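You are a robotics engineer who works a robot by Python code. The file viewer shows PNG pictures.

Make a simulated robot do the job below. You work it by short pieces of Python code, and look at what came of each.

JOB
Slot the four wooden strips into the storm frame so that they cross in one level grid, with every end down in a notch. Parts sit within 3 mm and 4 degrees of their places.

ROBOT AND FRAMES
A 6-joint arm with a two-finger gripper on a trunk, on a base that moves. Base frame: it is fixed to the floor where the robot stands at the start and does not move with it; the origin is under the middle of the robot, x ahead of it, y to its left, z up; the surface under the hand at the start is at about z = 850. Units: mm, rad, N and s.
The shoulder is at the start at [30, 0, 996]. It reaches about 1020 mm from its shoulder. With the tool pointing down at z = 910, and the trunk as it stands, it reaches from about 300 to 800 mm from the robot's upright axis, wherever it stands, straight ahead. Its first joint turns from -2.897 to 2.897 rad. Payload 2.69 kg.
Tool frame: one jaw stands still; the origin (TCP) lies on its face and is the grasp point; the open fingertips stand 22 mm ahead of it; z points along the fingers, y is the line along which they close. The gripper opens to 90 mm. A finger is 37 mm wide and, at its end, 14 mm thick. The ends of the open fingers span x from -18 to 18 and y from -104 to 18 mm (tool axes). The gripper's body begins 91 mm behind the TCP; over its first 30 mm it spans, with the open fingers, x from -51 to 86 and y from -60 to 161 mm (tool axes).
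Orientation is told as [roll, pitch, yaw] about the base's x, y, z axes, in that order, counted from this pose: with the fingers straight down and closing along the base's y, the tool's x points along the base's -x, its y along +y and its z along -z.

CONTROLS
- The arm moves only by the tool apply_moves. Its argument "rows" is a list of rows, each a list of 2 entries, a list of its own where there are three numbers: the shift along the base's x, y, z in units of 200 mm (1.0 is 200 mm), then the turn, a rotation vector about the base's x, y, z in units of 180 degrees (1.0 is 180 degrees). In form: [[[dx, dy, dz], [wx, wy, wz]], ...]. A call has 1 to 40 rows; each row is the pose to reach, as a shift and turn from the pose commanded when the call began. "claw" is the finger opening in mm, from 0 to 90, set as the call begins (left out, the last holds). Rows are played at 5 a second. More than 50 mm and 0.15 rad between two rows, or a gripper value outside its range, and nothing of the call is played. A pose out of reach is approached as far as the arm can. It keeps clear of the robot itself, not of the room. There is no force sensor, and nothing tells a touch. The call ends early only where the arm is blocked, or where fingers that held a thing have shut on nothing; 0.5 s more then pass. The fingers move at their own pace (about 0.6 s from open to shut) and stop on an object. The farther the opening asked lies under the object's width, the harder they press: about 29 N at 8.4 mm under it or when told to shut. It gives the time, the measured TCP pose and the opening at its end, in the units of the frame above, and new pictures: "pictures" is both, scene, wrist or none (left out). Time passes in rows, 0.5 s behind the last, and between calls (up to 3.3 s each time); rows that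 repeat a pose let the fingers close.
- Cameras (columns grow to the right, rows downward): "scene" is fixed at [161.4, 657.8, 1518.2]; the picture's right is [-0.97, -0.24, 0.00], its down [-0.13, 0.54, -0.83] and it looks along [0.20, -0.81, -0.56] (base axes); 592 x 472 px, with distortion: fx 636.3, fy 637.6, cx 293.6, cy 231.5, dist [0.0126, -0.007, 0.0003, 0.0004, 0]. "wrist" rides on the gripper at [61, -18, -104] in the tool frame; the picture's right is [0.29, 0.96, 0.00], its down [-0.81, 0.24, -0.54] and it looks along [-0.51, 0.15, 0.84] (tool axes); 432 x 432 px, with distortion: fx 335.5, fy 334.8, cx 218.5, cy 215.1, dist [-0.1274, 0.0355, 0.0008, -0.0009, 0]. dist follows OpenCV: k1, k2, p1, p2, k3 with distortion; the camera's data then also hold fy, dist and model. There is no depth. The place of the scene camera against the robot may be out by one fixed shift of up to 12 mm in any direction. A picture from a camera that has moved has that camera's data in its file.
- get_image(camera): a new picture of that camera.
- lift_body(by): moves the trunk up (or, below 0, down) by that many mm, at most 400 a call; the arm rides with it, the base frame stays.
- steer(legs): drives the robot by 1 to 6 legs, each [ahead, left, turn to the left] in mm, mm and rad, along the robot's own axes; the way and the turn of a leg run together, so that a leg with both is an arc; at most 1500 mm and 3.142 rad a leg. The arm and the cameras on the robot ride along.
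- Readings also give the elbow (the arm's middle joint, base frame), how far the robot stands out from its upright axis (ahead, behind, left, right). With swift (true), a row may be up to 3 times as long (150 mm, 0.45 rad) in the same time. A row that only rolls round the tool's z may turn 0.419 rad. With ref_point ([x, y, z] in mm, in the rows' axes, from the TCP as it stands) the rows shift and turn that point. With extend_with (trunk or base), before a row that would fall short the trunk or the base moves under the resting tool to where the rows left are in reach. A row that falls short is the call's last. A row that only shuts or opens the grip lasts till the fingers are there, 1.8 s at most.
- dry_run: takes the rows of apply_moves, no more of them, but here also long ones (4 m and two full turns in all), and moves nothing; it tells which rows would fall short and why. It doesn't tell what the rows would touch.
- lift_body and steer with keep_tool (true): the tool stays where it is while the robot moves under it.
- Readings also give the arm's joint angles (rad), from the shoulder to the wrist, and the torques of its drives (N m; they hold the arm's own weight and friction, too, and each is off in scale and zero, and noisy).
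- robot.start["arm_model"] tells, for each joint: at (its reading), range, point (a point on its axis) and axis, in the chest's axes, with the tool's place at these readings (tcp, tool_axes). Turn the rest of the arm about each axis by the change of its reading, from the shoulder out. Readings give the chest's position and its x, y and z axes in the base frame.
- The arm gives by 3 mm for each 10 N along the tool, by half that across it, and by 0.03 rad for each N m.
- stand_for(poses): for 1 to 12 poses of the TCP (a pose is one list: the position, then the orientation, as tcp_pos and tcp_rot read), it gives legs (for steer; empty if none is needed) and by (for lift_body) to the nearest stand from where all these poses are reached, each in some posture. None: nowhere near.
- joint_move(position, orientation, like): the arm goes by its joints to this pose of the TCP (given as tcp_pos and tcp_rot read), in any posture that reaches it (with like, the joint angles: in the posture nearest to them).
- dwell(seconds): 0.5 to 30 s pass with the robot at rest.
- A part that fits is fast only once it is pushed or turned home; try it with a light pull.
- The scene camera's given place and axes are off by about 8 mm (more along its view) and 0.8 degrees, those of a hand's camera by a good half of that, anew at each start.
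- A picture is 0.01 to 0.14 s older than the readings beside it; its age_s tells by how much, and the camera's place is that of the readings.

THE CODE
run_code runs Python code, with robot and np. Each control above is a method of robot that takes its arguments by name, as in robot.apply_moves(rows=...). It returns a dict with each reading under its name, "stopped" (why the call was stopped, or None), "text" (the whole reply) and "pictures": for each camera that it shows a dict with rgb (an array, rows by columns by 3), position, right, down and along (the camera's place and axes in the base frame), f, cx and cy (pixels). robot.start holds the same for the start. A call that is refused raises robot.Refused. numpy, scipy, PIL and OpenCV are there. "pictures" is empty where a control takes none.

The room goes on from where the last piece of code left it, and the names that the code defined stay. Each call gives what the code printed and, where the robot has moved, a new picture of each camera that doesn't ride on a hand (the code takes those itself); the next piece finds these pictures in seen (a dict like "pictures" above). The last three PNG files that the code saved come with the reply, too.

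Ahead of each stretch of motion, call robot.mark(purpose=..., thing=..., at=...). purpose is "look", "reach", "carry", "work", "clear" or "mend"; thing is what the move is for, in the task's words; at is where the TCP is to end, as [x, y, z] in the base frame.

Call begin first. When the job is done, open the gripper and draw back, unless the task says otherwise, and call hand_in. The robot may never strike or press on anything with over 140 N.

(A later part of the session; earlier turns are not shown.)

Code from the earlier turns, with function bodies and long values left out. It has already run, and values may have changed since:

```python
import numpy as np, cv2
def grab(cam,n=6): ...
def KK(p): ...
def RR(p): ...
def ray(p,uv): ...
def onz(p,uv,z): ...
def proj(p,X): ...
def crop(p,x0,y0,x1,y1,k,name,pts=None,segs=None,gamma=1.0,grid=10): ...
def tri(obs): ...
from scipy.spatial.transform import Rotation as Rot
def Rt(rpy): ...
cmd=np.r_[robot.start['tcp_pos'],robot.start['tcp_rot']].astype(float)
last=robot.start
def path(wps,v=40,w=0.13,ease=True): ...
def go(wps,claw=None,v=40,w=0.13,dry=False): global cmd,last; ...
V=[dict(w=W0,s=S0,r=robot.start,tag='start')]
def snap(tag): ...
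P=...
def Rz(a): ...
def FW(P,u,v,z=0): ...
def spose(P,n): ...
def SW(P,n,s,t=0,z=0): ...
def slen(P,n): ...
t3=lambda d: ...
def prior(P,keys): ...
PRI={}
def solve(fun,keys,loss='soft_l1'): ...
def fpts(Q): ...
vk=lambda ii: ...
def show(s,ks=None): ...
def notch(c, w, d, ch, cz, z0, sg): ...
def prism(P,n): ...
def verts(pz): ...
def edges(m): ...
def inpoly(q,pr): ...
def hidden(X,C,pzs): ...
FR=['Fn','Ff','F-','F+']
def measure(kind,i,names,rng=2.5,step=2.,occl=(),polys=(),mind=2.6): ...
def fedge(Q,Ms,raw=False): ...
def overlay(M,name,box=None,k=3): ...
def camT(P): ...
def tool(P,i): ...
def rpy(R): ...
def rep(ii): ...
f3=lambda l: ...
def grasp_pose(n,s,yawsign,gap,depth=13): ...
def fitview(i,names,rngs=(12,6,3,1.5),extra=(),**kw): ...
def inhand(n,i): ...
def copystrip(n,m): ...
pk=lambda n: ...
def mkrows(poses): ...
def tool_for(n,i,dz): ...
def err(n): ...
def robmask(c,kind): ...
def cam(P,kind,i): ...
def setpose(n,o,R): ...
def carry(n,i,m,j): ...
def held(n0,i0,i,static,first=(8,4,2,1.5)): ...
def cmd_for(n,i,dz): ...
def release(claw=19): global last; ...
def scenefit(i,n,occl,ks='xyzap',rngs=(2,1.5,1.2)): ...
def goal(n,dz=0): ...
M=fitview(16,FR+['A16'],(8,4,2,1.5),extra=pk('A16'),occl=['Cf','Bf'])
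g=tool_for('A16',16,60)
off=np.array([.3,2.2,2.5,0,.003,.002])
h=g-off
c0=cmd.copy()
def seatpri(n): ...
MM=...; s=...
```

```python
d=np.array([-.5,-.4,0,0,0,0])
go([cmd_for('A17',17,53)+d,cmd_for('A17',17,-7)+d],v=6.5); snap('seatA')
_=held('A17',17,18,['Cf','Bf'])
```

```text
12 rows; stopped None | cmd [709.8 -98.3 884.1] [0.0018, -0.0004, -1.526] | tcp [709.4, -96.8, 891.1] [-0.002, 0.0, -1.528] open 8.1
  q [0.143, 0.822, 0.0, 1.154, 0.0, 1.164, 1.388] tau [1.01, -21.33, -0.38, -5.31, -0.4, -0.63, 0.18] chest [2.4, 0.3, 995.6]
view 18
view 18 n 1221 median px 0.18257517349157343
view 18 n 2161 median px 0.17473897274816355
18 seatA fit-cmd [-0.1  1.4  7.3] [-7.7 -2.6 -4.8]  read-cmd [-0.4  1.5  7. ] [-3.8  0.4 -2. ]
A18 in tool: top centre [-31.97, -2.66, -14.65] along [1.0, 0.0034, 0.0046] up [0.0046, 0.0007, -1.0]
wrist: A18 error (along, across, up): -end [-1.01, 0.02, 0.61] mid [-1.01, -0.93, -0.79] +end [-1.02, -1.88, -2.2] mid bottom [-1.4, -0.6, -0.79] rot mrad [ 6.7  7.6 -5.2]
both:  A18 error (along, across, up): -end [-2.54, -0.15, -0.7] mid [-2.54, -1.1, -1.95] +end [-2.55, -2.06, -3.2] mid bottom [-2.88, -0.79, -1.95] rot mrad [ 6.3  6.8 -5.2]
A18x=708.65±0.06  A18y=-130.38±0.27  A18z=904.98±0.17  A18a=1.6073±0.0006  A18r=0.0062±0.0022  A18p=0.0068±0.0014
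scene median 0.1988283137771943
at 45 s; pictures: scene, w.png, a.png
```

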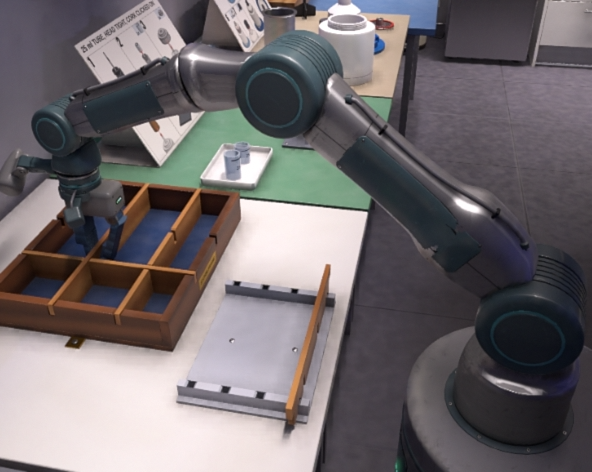

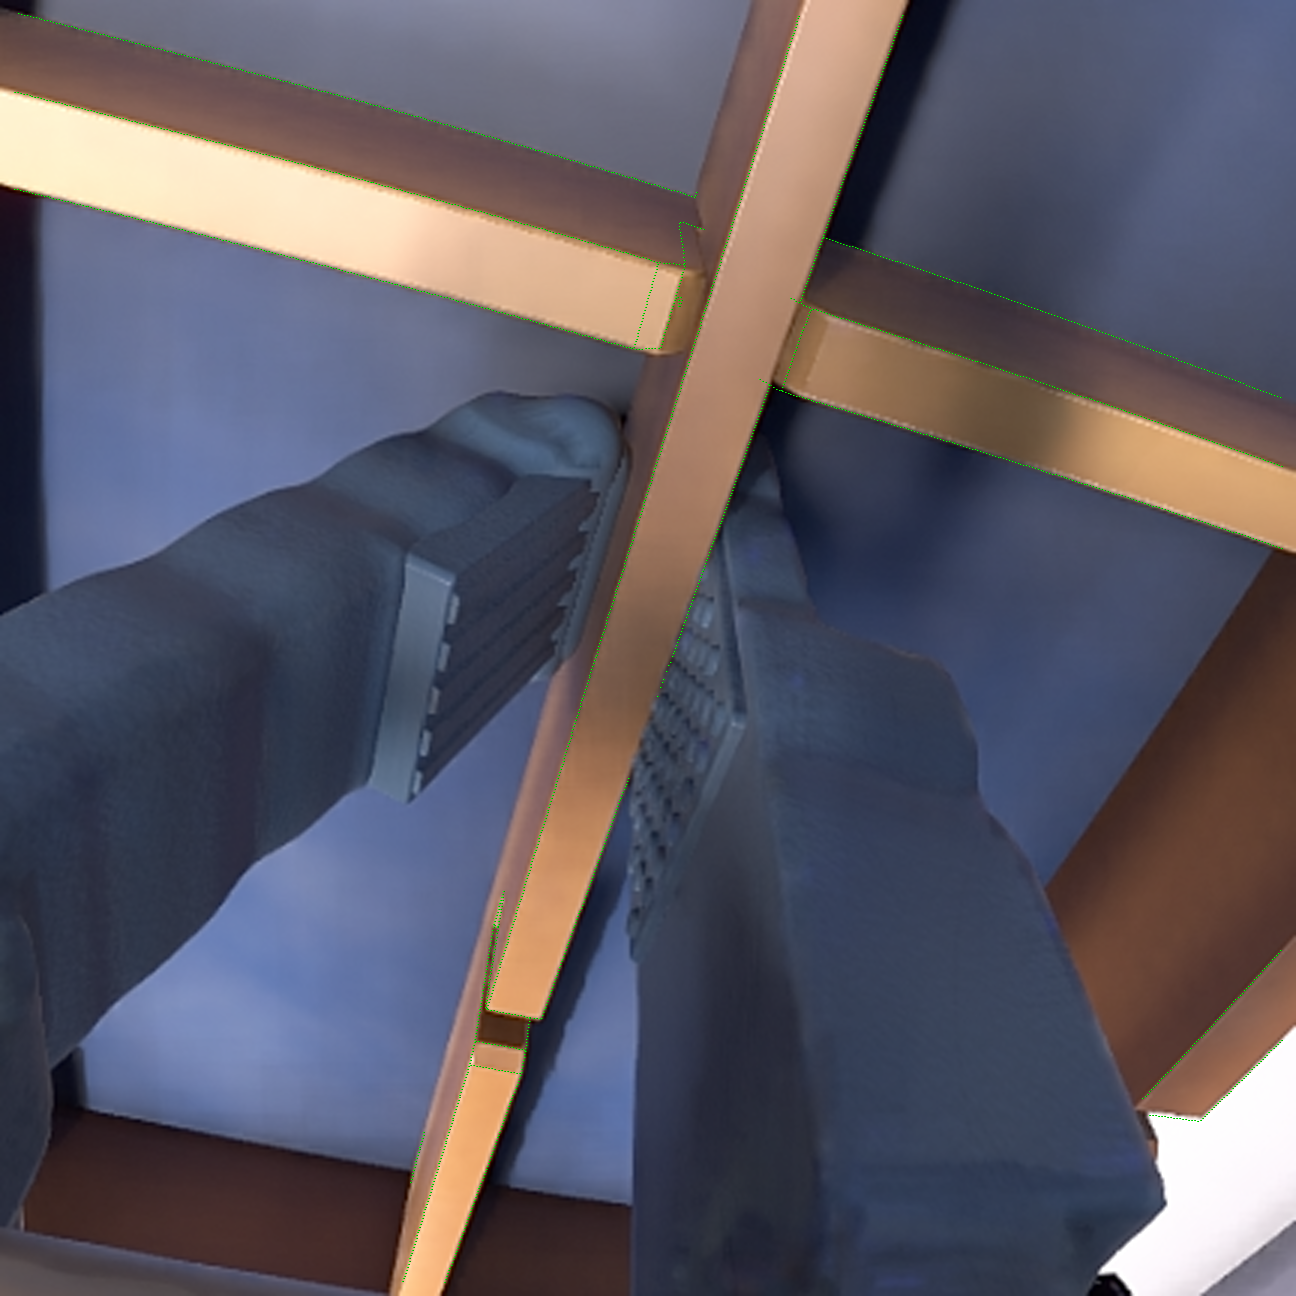

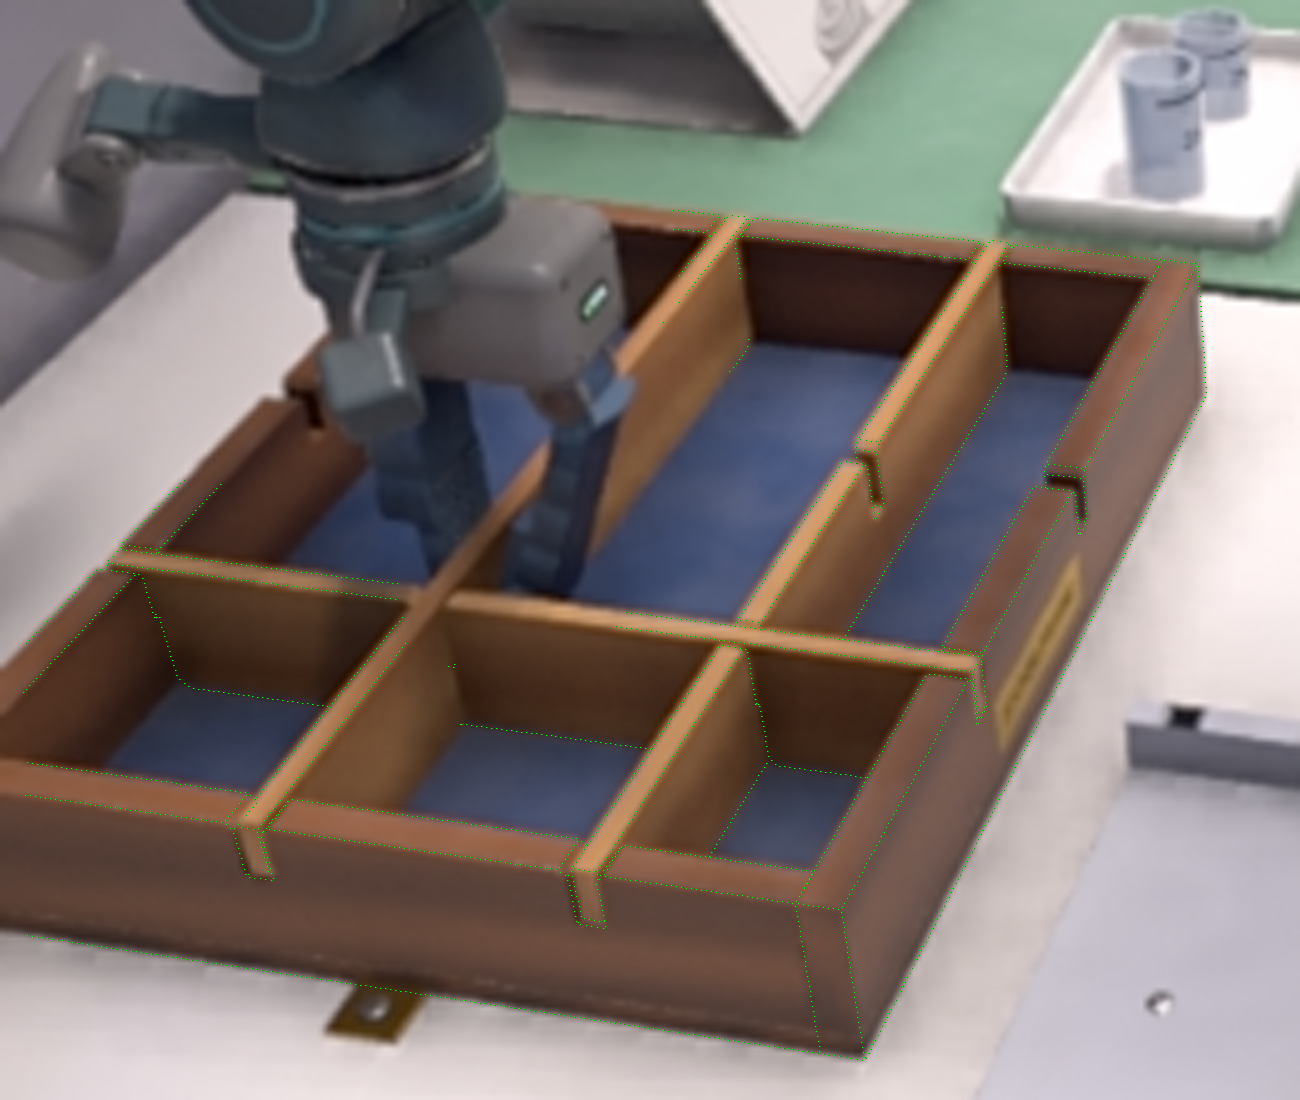

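```python
setpose('Af',*goal('A')); setpose('Bf',*goal('B')); seatpri('Af')
# start the view from the in-hand pose
def initview(i,nfrom,nto):
    c=cam(P,'w',i); so,sR=spose(P,nfrom); go_,gR=spose(P,nto); pos=go_+gR@sR.T@(c['position']-so); Rn=RR(c)@sR@gR.T
    R=V[i]['w']['_R']; d=np.r_[(pos-V[i]['w']['position'])@R.T,Rot.from_matrix(Rn@R.T).as_rotvec()]
    for j in range(6): P[f'v{i}_{j}']=d[j]-P[f'wc{j}']
initview(18,'A18','Af')
for rng in (4,2.5,1.5,1.2):
    MM=[measure('w',18,FR+['Cf','Bf','Af'],rng),measure('s',18,['Cf','Bf','Af'],min(rng,1.5),occl=FR)]
    s=solve(lambda Q:fedge(Q,MM),vk([18])+pk('Af')+pk('Bf')+pk('Cf'),'linear')
print([np.median(abs(fedge(P,[M],True))) for M in MM])
for n in('Af','Bf','Cf'): err(n)
rep([18]); overlay(MM[0],'w.png'); crop(V[18]['s'],0,170,250,355,6,'a.png',gamma=.8,grid=0)
```

```text
[np.float64(0.11284462669807135), np.float64(0.1430917063032475)]
Af error (along, across, up): -end [-1.07, 0.71, 0.29] mid [-1.07, 0.37, -0.08] +end [-1.07, 0.04, -0.44] mid bottom [-1.17, 0.57, -0.08] rot mrad [ 3.8  2.  -1.8]
Bf error (along, across, up): -end [-0.12, -1.11, -0.19] mid [-0.12, -1.07, -0.33] +end [-0.12, -1.02, -0.46] mid bottom [-0.17, -1.12, -0.33] rot mrad [-1.1  0.9  0.3]
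Cf error (along, across, up): -end [0.45, -0.56, 0.09] mid [0.45, -0.91, 0.64] +end [0.45, -1.25, 1.2] mid bottom [0.6, -0.54, 0.65] rot mrad [ 7.4 -3.  -1.8]
18 seatA fit-cmd [-1.4  1.3  7.9] [-4.5 -0.5 -2.2]  read-cmd [-0.4  1.5  7. ] [-3.8  0.4 -2. ]
at 45 s; pictures: w.png, a.png
```

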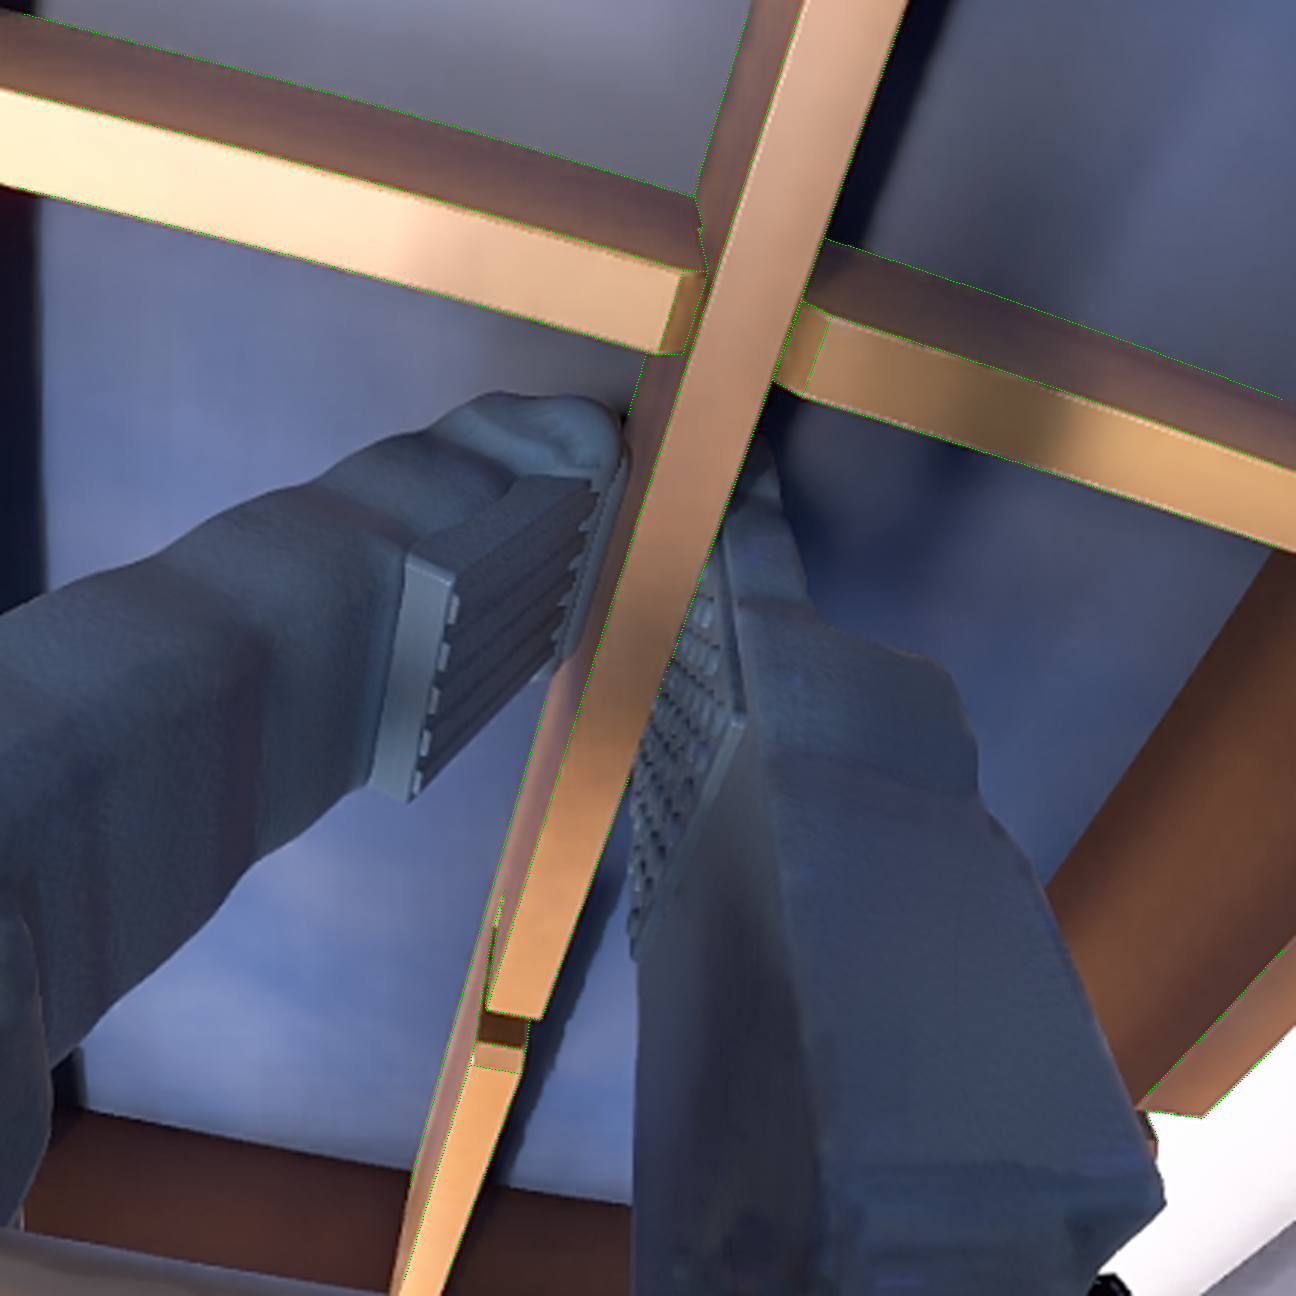

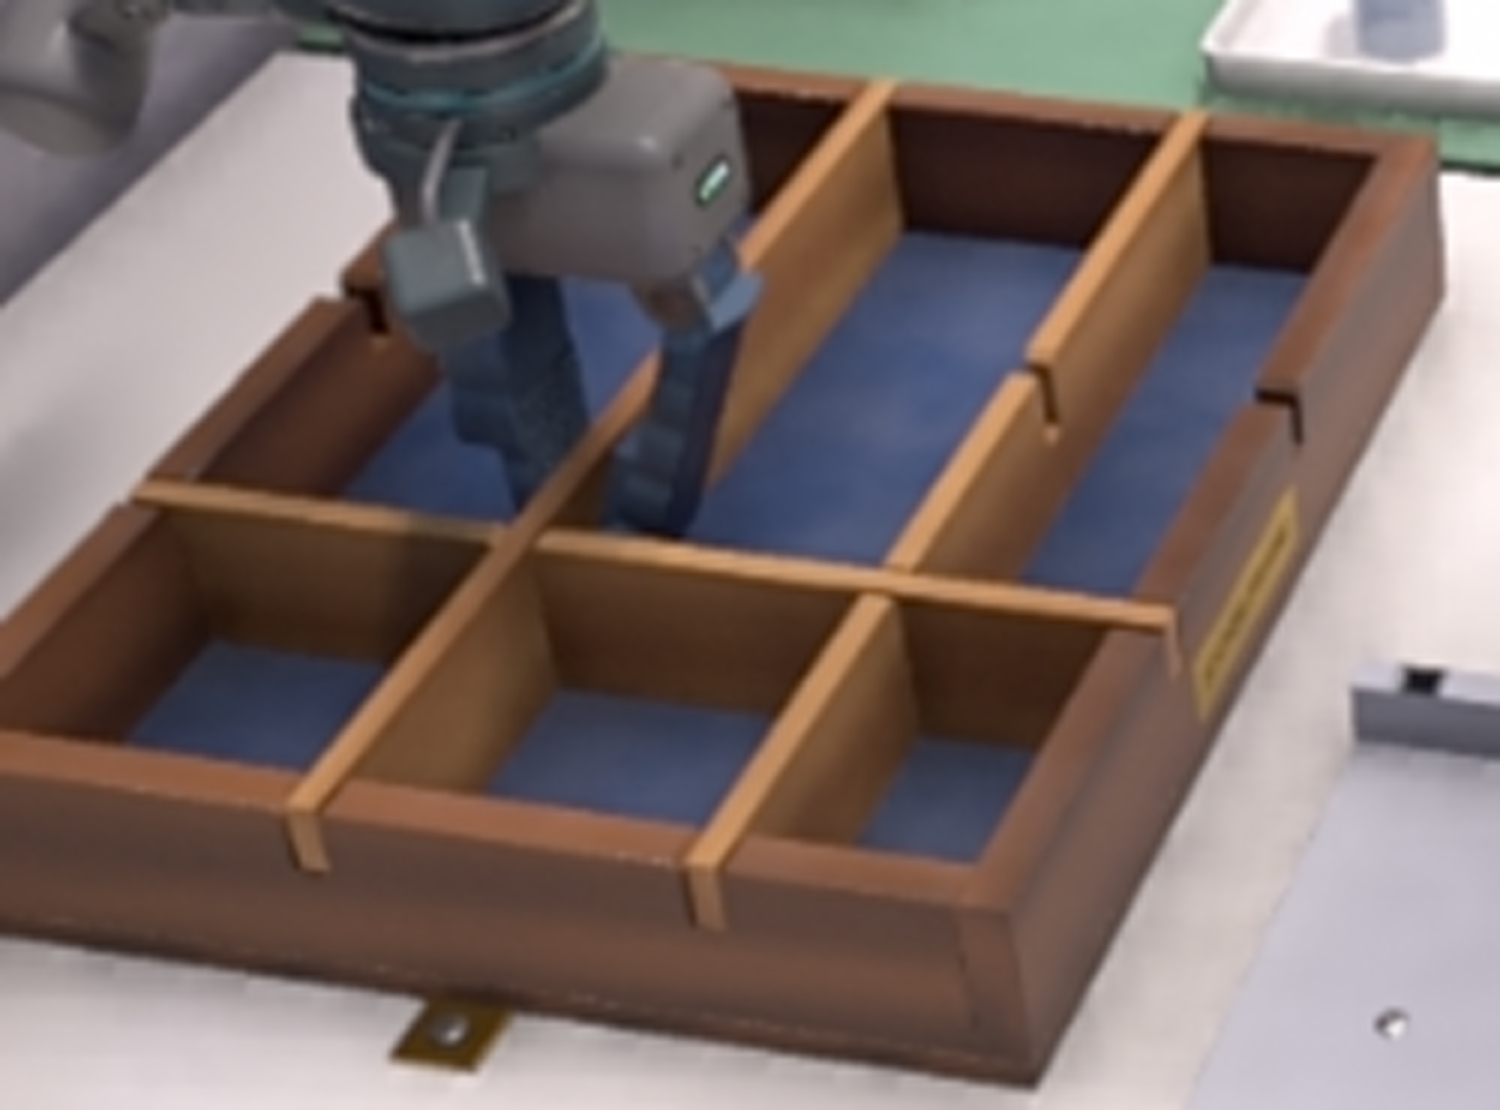

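```python
g=grasp_pose('D',17.3,-1,1.3,depth=14.5); off=np.array([-1.3,3.2,.8,0,-.002,.001]); h=g-off; c0=cmd+[0,0,6,0,0,0]
wps=[c0+[2.5,0,10,0,0,0],c0+[4,0,52,0,0,0],np.r_[670,-85,964,0,0,-1.527],np.r_[355,8,962,0,0,-1.529],h+[.5,0,50,0,0,0],h]
t=robot.dry_run(rows=mkrows(path(wps,34)))['text']; print(t); assert 'every row' in t
robot.mark(purpose='clear',thing='long wooden strip with one top and one bottom slot',at=[713,-97,945])
go([c0],v=9); release()
robot.mark(purpose='reach',thing='short wooden strip with two bottom slots',at=g[:3].tolist())
go(wps,v=32,w=.14); snap('atD')
M=fitview(19,['D'],(10,6,3,1.5)); rep([19]); inhand('D',19); overlay(M,'w.png')
```

```text
every row is in reach
2 rows; stopped None | cmd [709.8 -98.3 890.1] [0.0018, -0.0004, -1.526] | tcp [709.5, -96.8, 891.1] [-0.006, 0.0, -1.528] open 8.1
  q [0.141, 0.82, 0.0, 1.154, -0.002, 1.169, 1.388] tau [-0.29, -31.48, -0.48, -9.6, -0.12, -0.22, 0.21] chest [3.1, -0.8, 995.7]
opening 18.9 None
19 rows; stopped None | cmd [321.1  20.2 887.9] [0.0, 0.002, -1.5308] | tcp [319.1, 21.8, 890.0] [0.002, 0.0, -1.529] open 18.9
  q [-0.077, -0.024, 0.0, 2.513, -0.002, 0.651, 1.607] tau [0.4, -9.35, -0.35, -7.28, 0.02, -0.15, 0.1] chest [0.9, 0.9, 995.1]
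view 19
view 19 n 1091 median px 0.14960587300987607
19 atD fit-cmd [-1.6  2.1  1.7] [-2.  -3.8  2.2]  read-cmd [-2.   1.6  2.1] [ 2.  -2.   1.8]
D in tool: top centre [-16.21, -5.03, -13.53] along [1.0, 0.0012, -0.0018] up [-0.0018, -0.0014, -1.0]
at 51 s; pictures: scene, w.png
```

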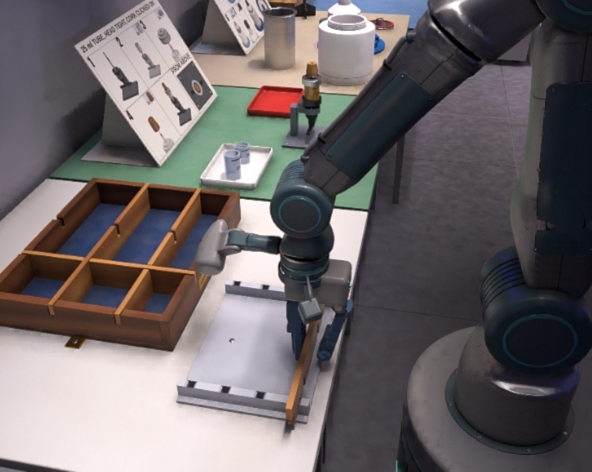

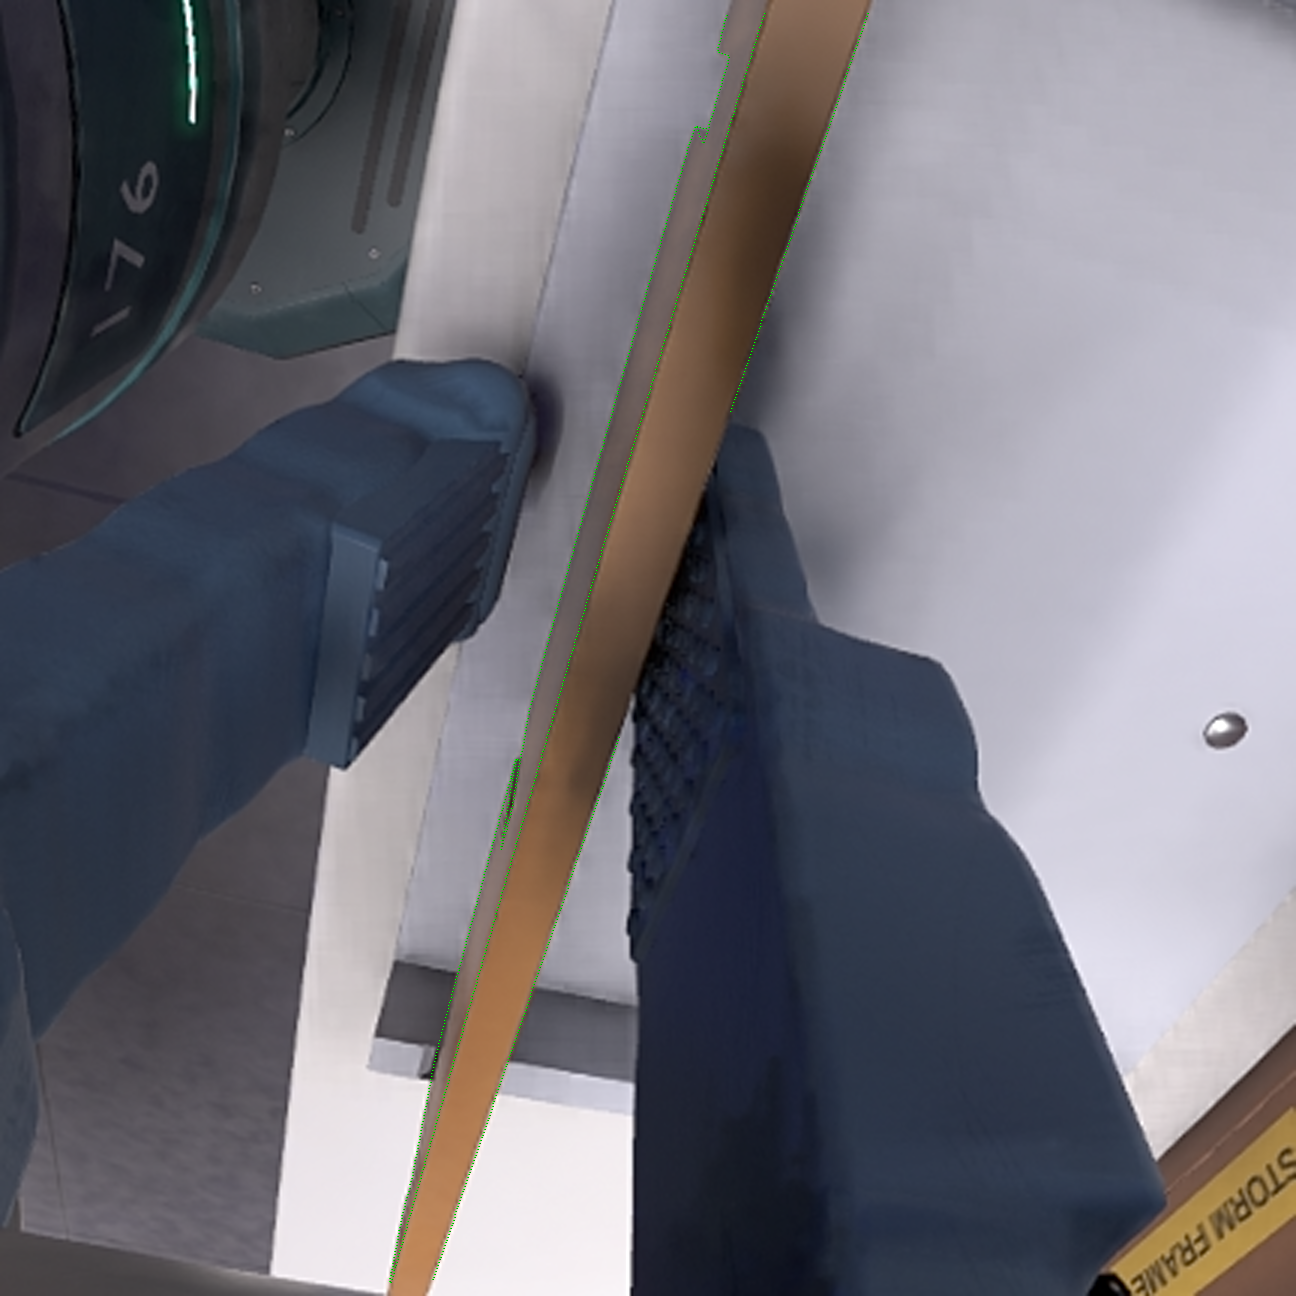

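```python
go([cmd+[-2.1,0,-.8,0,0,0]],claw=0,v=2); snap('gripD')
copystrip('D','D20')
o,R=tool(P,19); o2,R2=tool(P,20); so,sR=spose(P,'D'); setpose('D20',o2+R2@(R.T@(so-o)+[0,2.4,-1]),R2@R.T@sR)
for rng in (6,3,1.5):
    M=measure('w',20,['D20'],rng); s=solve(lambda Q:fedge(Q,[M]),pk('D20'),'linear')
inhand('D20',20)
assert 5<last['opening']<10
g=tool_for('D20',20,60); print(g[:3],g[3:].tolist()); assert abs(g[3:5]).max()<.03
off=np.array([.2,1.8,2.5,0,.003,-.003]); h=g-off; c0=cmd.copy()
robot.mark(purpose='carry',thing='short wooden strip with two bottom slots',at=tool_for('D20',20,0)[:3].tolist())
go([c0+[0,0,32,0,0,0],c0+[8,-3,62,0,0,0],np.r_[400,-25,976,0,0,-1.17],np.r_[605,-137,975,0,0,-.2],h+[0,0,10,0,0,0],h],v=30,w=.14); snap('hoverD')
carry('D20',20,'D21',21); fitview(21,FR+['Af','Bf','Cf'],(8,4,2),occl=['D21']); carry('D20',20,'D21',21)
for rng in (3,2.5,1.5,1.2):
    MM=[measure('w',21,FR+['Cf','Bf','Af','D21'],rng),measure('s',21,['Cf','Bf','Af','D21'],min(rng,2),occl=FR),measure('s',20,['Cf','Bf','Af'],1.3,occl=FR)]
    s=solve(lambda Q:fedge(Q,MM),vk([21])+pk('D21')+pk('Af')+pk('Bf')+pk('Cf'),'linear'); err('D21')
print([np.median(abs(fedge(P,[M],True))) for M in MM])
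for n in('Af','Bf','Cf'): err(n)
rep([21]); inhand('D21',21); overlay(MM[0],'w.png'); overlay(MM[1],'a.png',(0,140,260,360),5)
```

```text
3 rows; stopped None | cmd [319.   20.2 887.1] [0.0, 0.002, -1.5308] | tcp [319.1, 21.7, 889.7] [0.0, -0.002, -1.529] open 7.8
  q [-0.079, -0.024, 0.0, 2.517, -0.002, 0.649, 1.609] tau [0.02, -10.43, -0.53, -6.82, 0.02, -0.19, 0.12] chest [1.0, 0.9, 995.0]
view 20
D20 in tool: top centre [-16.05, -2.64, -13.71] along [1.0, 0.0019, -0.0014] up [-0.0014, 0.0011, -1.0]
[ 657.1 -164.3  953.2] [0.0011298722399228703, -0.001367679969995761, 0.04362210507231432]
17 rows; stopped None | cmd [ 656.9 -166.1  950.7] [0.0011, -0.0044, 0.0466] | tcp [656.5, -164.4, 954.0] [0.005, 0.0, 0.045] open 7.8
  q [0.258, 0.66, 0.0, 1.281, 0.003, 1.199, -0.305] tau [-0.5, -29.88, -0.46, -9.9, -0.05, -0.09, 0.17] chest [4.2, -0.6, 995.6]
view 21
view 21 n 1595 median px 0.17628022965665785
D21 error (along, across, up): -end [0.88, 0.91, 59.01] mid [0.88, 1.48, 59.57] +end [0.88, 2.04, 60.13] mid bottom [1.07, 1.39, 59.57] rot mrad [-1.8 -3.8  3.7]
D21 error (along, across, up): -end [0.95, 0.88, 59.26] mid [0.95, 1.36, 59.74] +end [0.95, 1.84, 60.22] mid bottom [1.11, 1.27, 59.74] rot mrad [-1.7 -3.2  3.2]
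D21 error (along, across, up): -end [1.07, 0.62, 59.38] mid [1.07, 1.12, 59.88] +end [1.07, 1.63, 60.38] mid bottom [1.24, 1.02, 59.88] rot mrad [-2.1 -3.3  3.4]
D21 error (along, across, up): -end [1.02, 0.67, 59.4] mid [1.02, 1.18, 59.87] +end [1.02, 1.69, 60.33] mid bottom [1.18, 1.08, 59.87] rot mrad [-2.  -3.1  3.4]
[np.float64(0.11960719448529517), np.float64(0.1449291448273498), np.float64(0.1676114117435297)]
Af error (along, across, up): -end [-0.63, 1.15, 0.66] mid [-0.63, 1.06, 0.35] +end [-0.63, 0.98, 0.04] mid bottom [-0.71, 1.0, 0.35] rot mrad [-1.2  1.7 -0.4]
Bf error (along, across, up): -end [-0.57, -0.22, 0.64] mid [-0.57, -0.4, 0.26] +end [-0.57, -0.59, -0.12] mid bottom [-0.7, -0.47, 0.26] rot mrad [-1.4  2.6 -1.2]
Cf error (along, across, up): -end [-1.49, -1.19, 1.04] mid [-1.49, -0.86, 0.66] +end [-1.49, -0.53, 0.29] mid bottom [-1.59, -0.55, 0.67] rot mrad [6.2 2.  1.8]
21 hoverD fit-cmd [-0.8  0.4  3.4] [3.2 9.  1.8]  read-cmd [-0.4  1.7  3.3] [ 3.9  4.4 -1.6]
D21 in tool: top centre [-16.02, -2.45, -12.74] along [1.0, 0.0032, 0.0016] up [0.0016, 0.0023, -1.0]
at 56 s; pictures: scene, w.png, a.png
```

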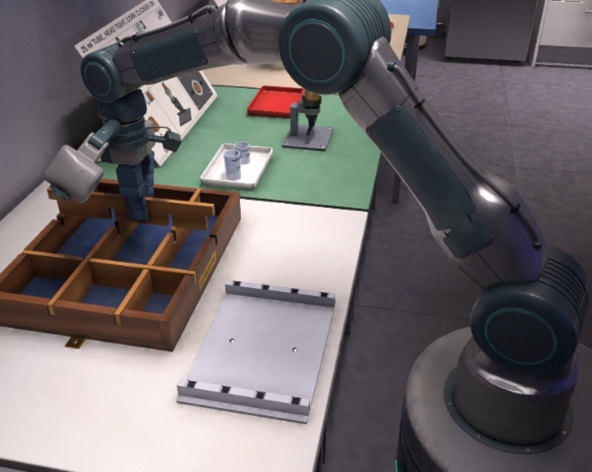

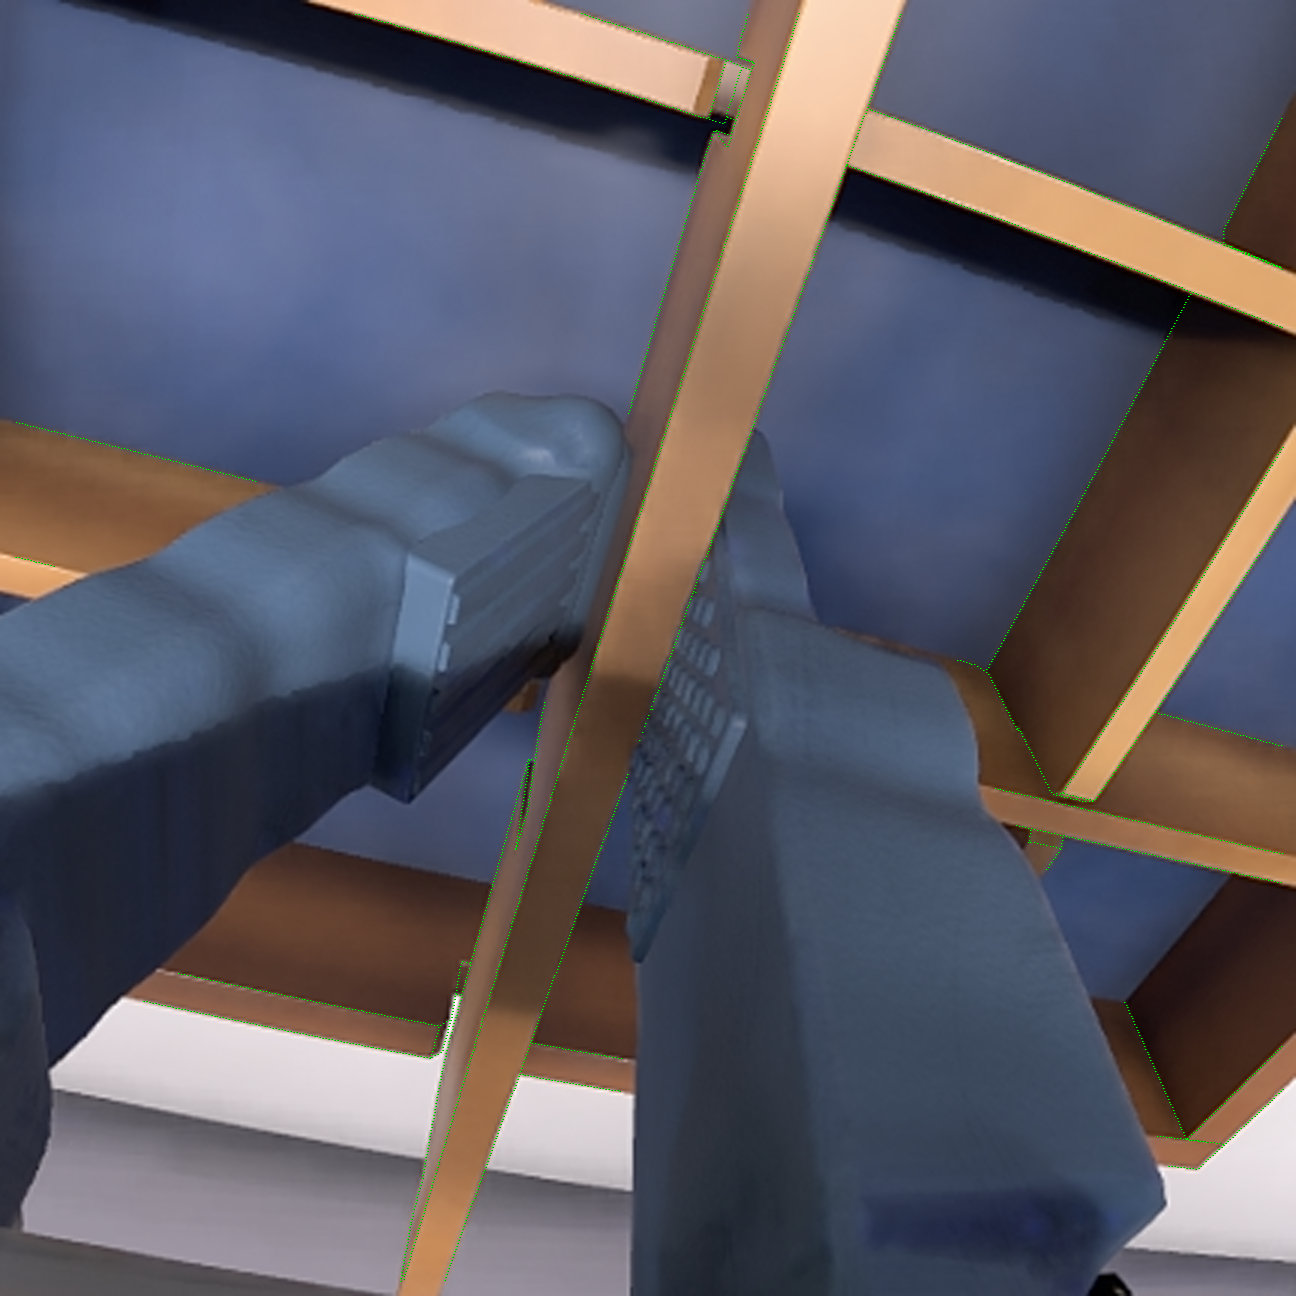

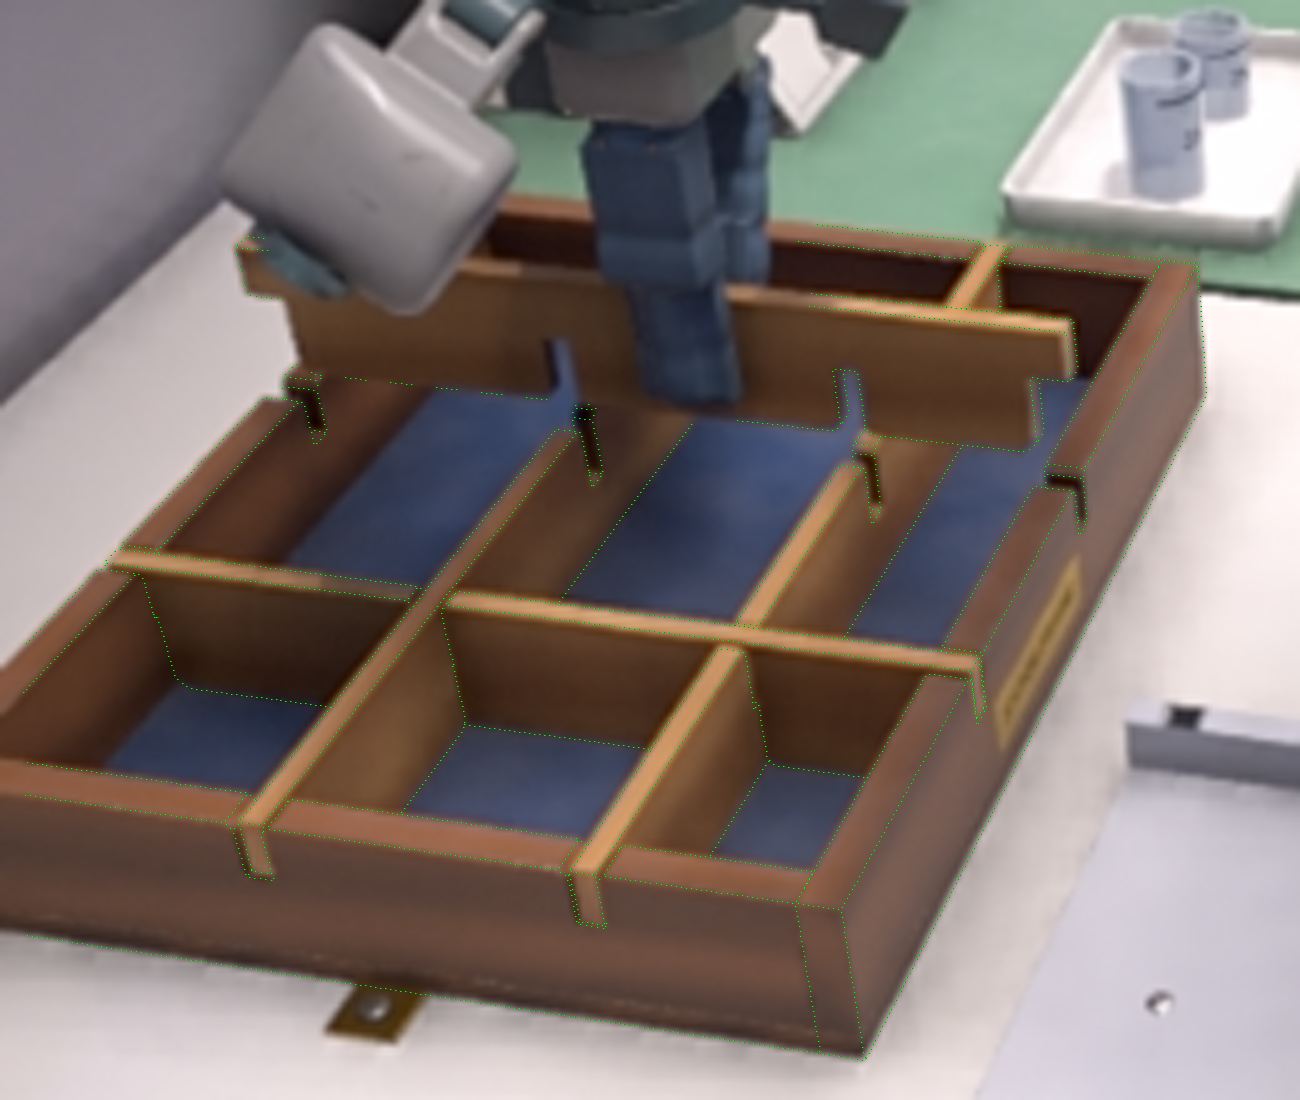

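```python
d=np.array([-.6,-.4,0,0,0,0])
go([cmd_for('D21',21,53)+d,cmd_for('D21',21,-9)+d],v=6.5); snap('seatD')
carry('D21',21,'D22',22)
for n in ('Af','Bf','Cf','Df'): setpose(n,*goal(n)); seatpri(n)
initview(22,'D22','Df'); ALL=['Af','Bf','Cf','Df']
for rng in (5,3,1.5,1.2):
    MM=[measure('w',22,FR+ALL,rng),measure('s',22,ALL,min(rng,1.5),occl=FR)]
    s=solve(lambda Q:fedge(Q,MM),vk([22])+sum([pk(n) for n in ALL],[]),'linear')
print([np.median(abs(fedge(P,[M],True))) for M in MM])
for n in ALL: err(n)
rep([22]); inhand('Df',22); overlay(MM[0],'w.png'); crop(V[22]['s'],0,170,250,355,6,'a.png',gamma=.8,grid=0)
```

```text
13 rows; stopped None | cmd [ 657.4 -165.2  881.8] [-0.0009, -0.0075, 0.0432] | tcp [656.3, -164.3, 892.8] [-0.004, -0.006, 0.044] open 7.8
  q [0.255, 0.716, 0.0, 1.353, -0.002, 1.065, -0.297] tau [-2.54, -16.72, -0.4, -1.91, 0.64, -0.33, 0.19] chest [2.3, -1.7, 996.5]
view 22
[np.float64(0.11887258831400736), np.float64(0.16216787384888842)]
Af error (along, across, up): -end [0.69, 0.59, 0.7] mid [0.69, 0.46, 0.28] +end [0.69, 0.33, -0.13] mid bottom [0.58, 0.34, 0.28] rot mrad [-2.4  2.3 -0.7]
Bf error (along, across, up): -end [-0.68, 0.12, 0.36] mid [-0.68, 0.25, 0.24] +end [-0.68, 0.38, 0.11] mid bottom [-0.72, 0.36, 0.24] rot mrad [2.2 0.8 0.9]
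Cf error (along, across, up): -end [-0.89, -0.11, 0.41] mid [-0.89, -0.04, 0.5] +end [-0.89, 0.03, 0.6] mid bottom [-0.86, 0.23, 0.51] rot mrad [ 5.3 -0.5  0.4]
Df error (along, across, up): -end [0.67, -0.4, 0.58] mid [0.67, -0.5, 0.46] +end [0.67, -0.6, 0.35] mid bottom [0.64, -0.32, 0.46] rot mrad [ 3.6  0.8 -0.7]
22 seatD fit-cmd [-1.   1.3 12.1] [-3.7  4.1  1.3]  read-cmd [-1.1  0.9 11. ] [-3.1  1.5  0.8]
Df in tool: top centre [-16.21, -2.59, -13.45] along [1.0, 0.0034, -0.0026] up [-0.0026, -0.001, -1.0]
at 59 s; pictures: scene, w.png, a.png
```

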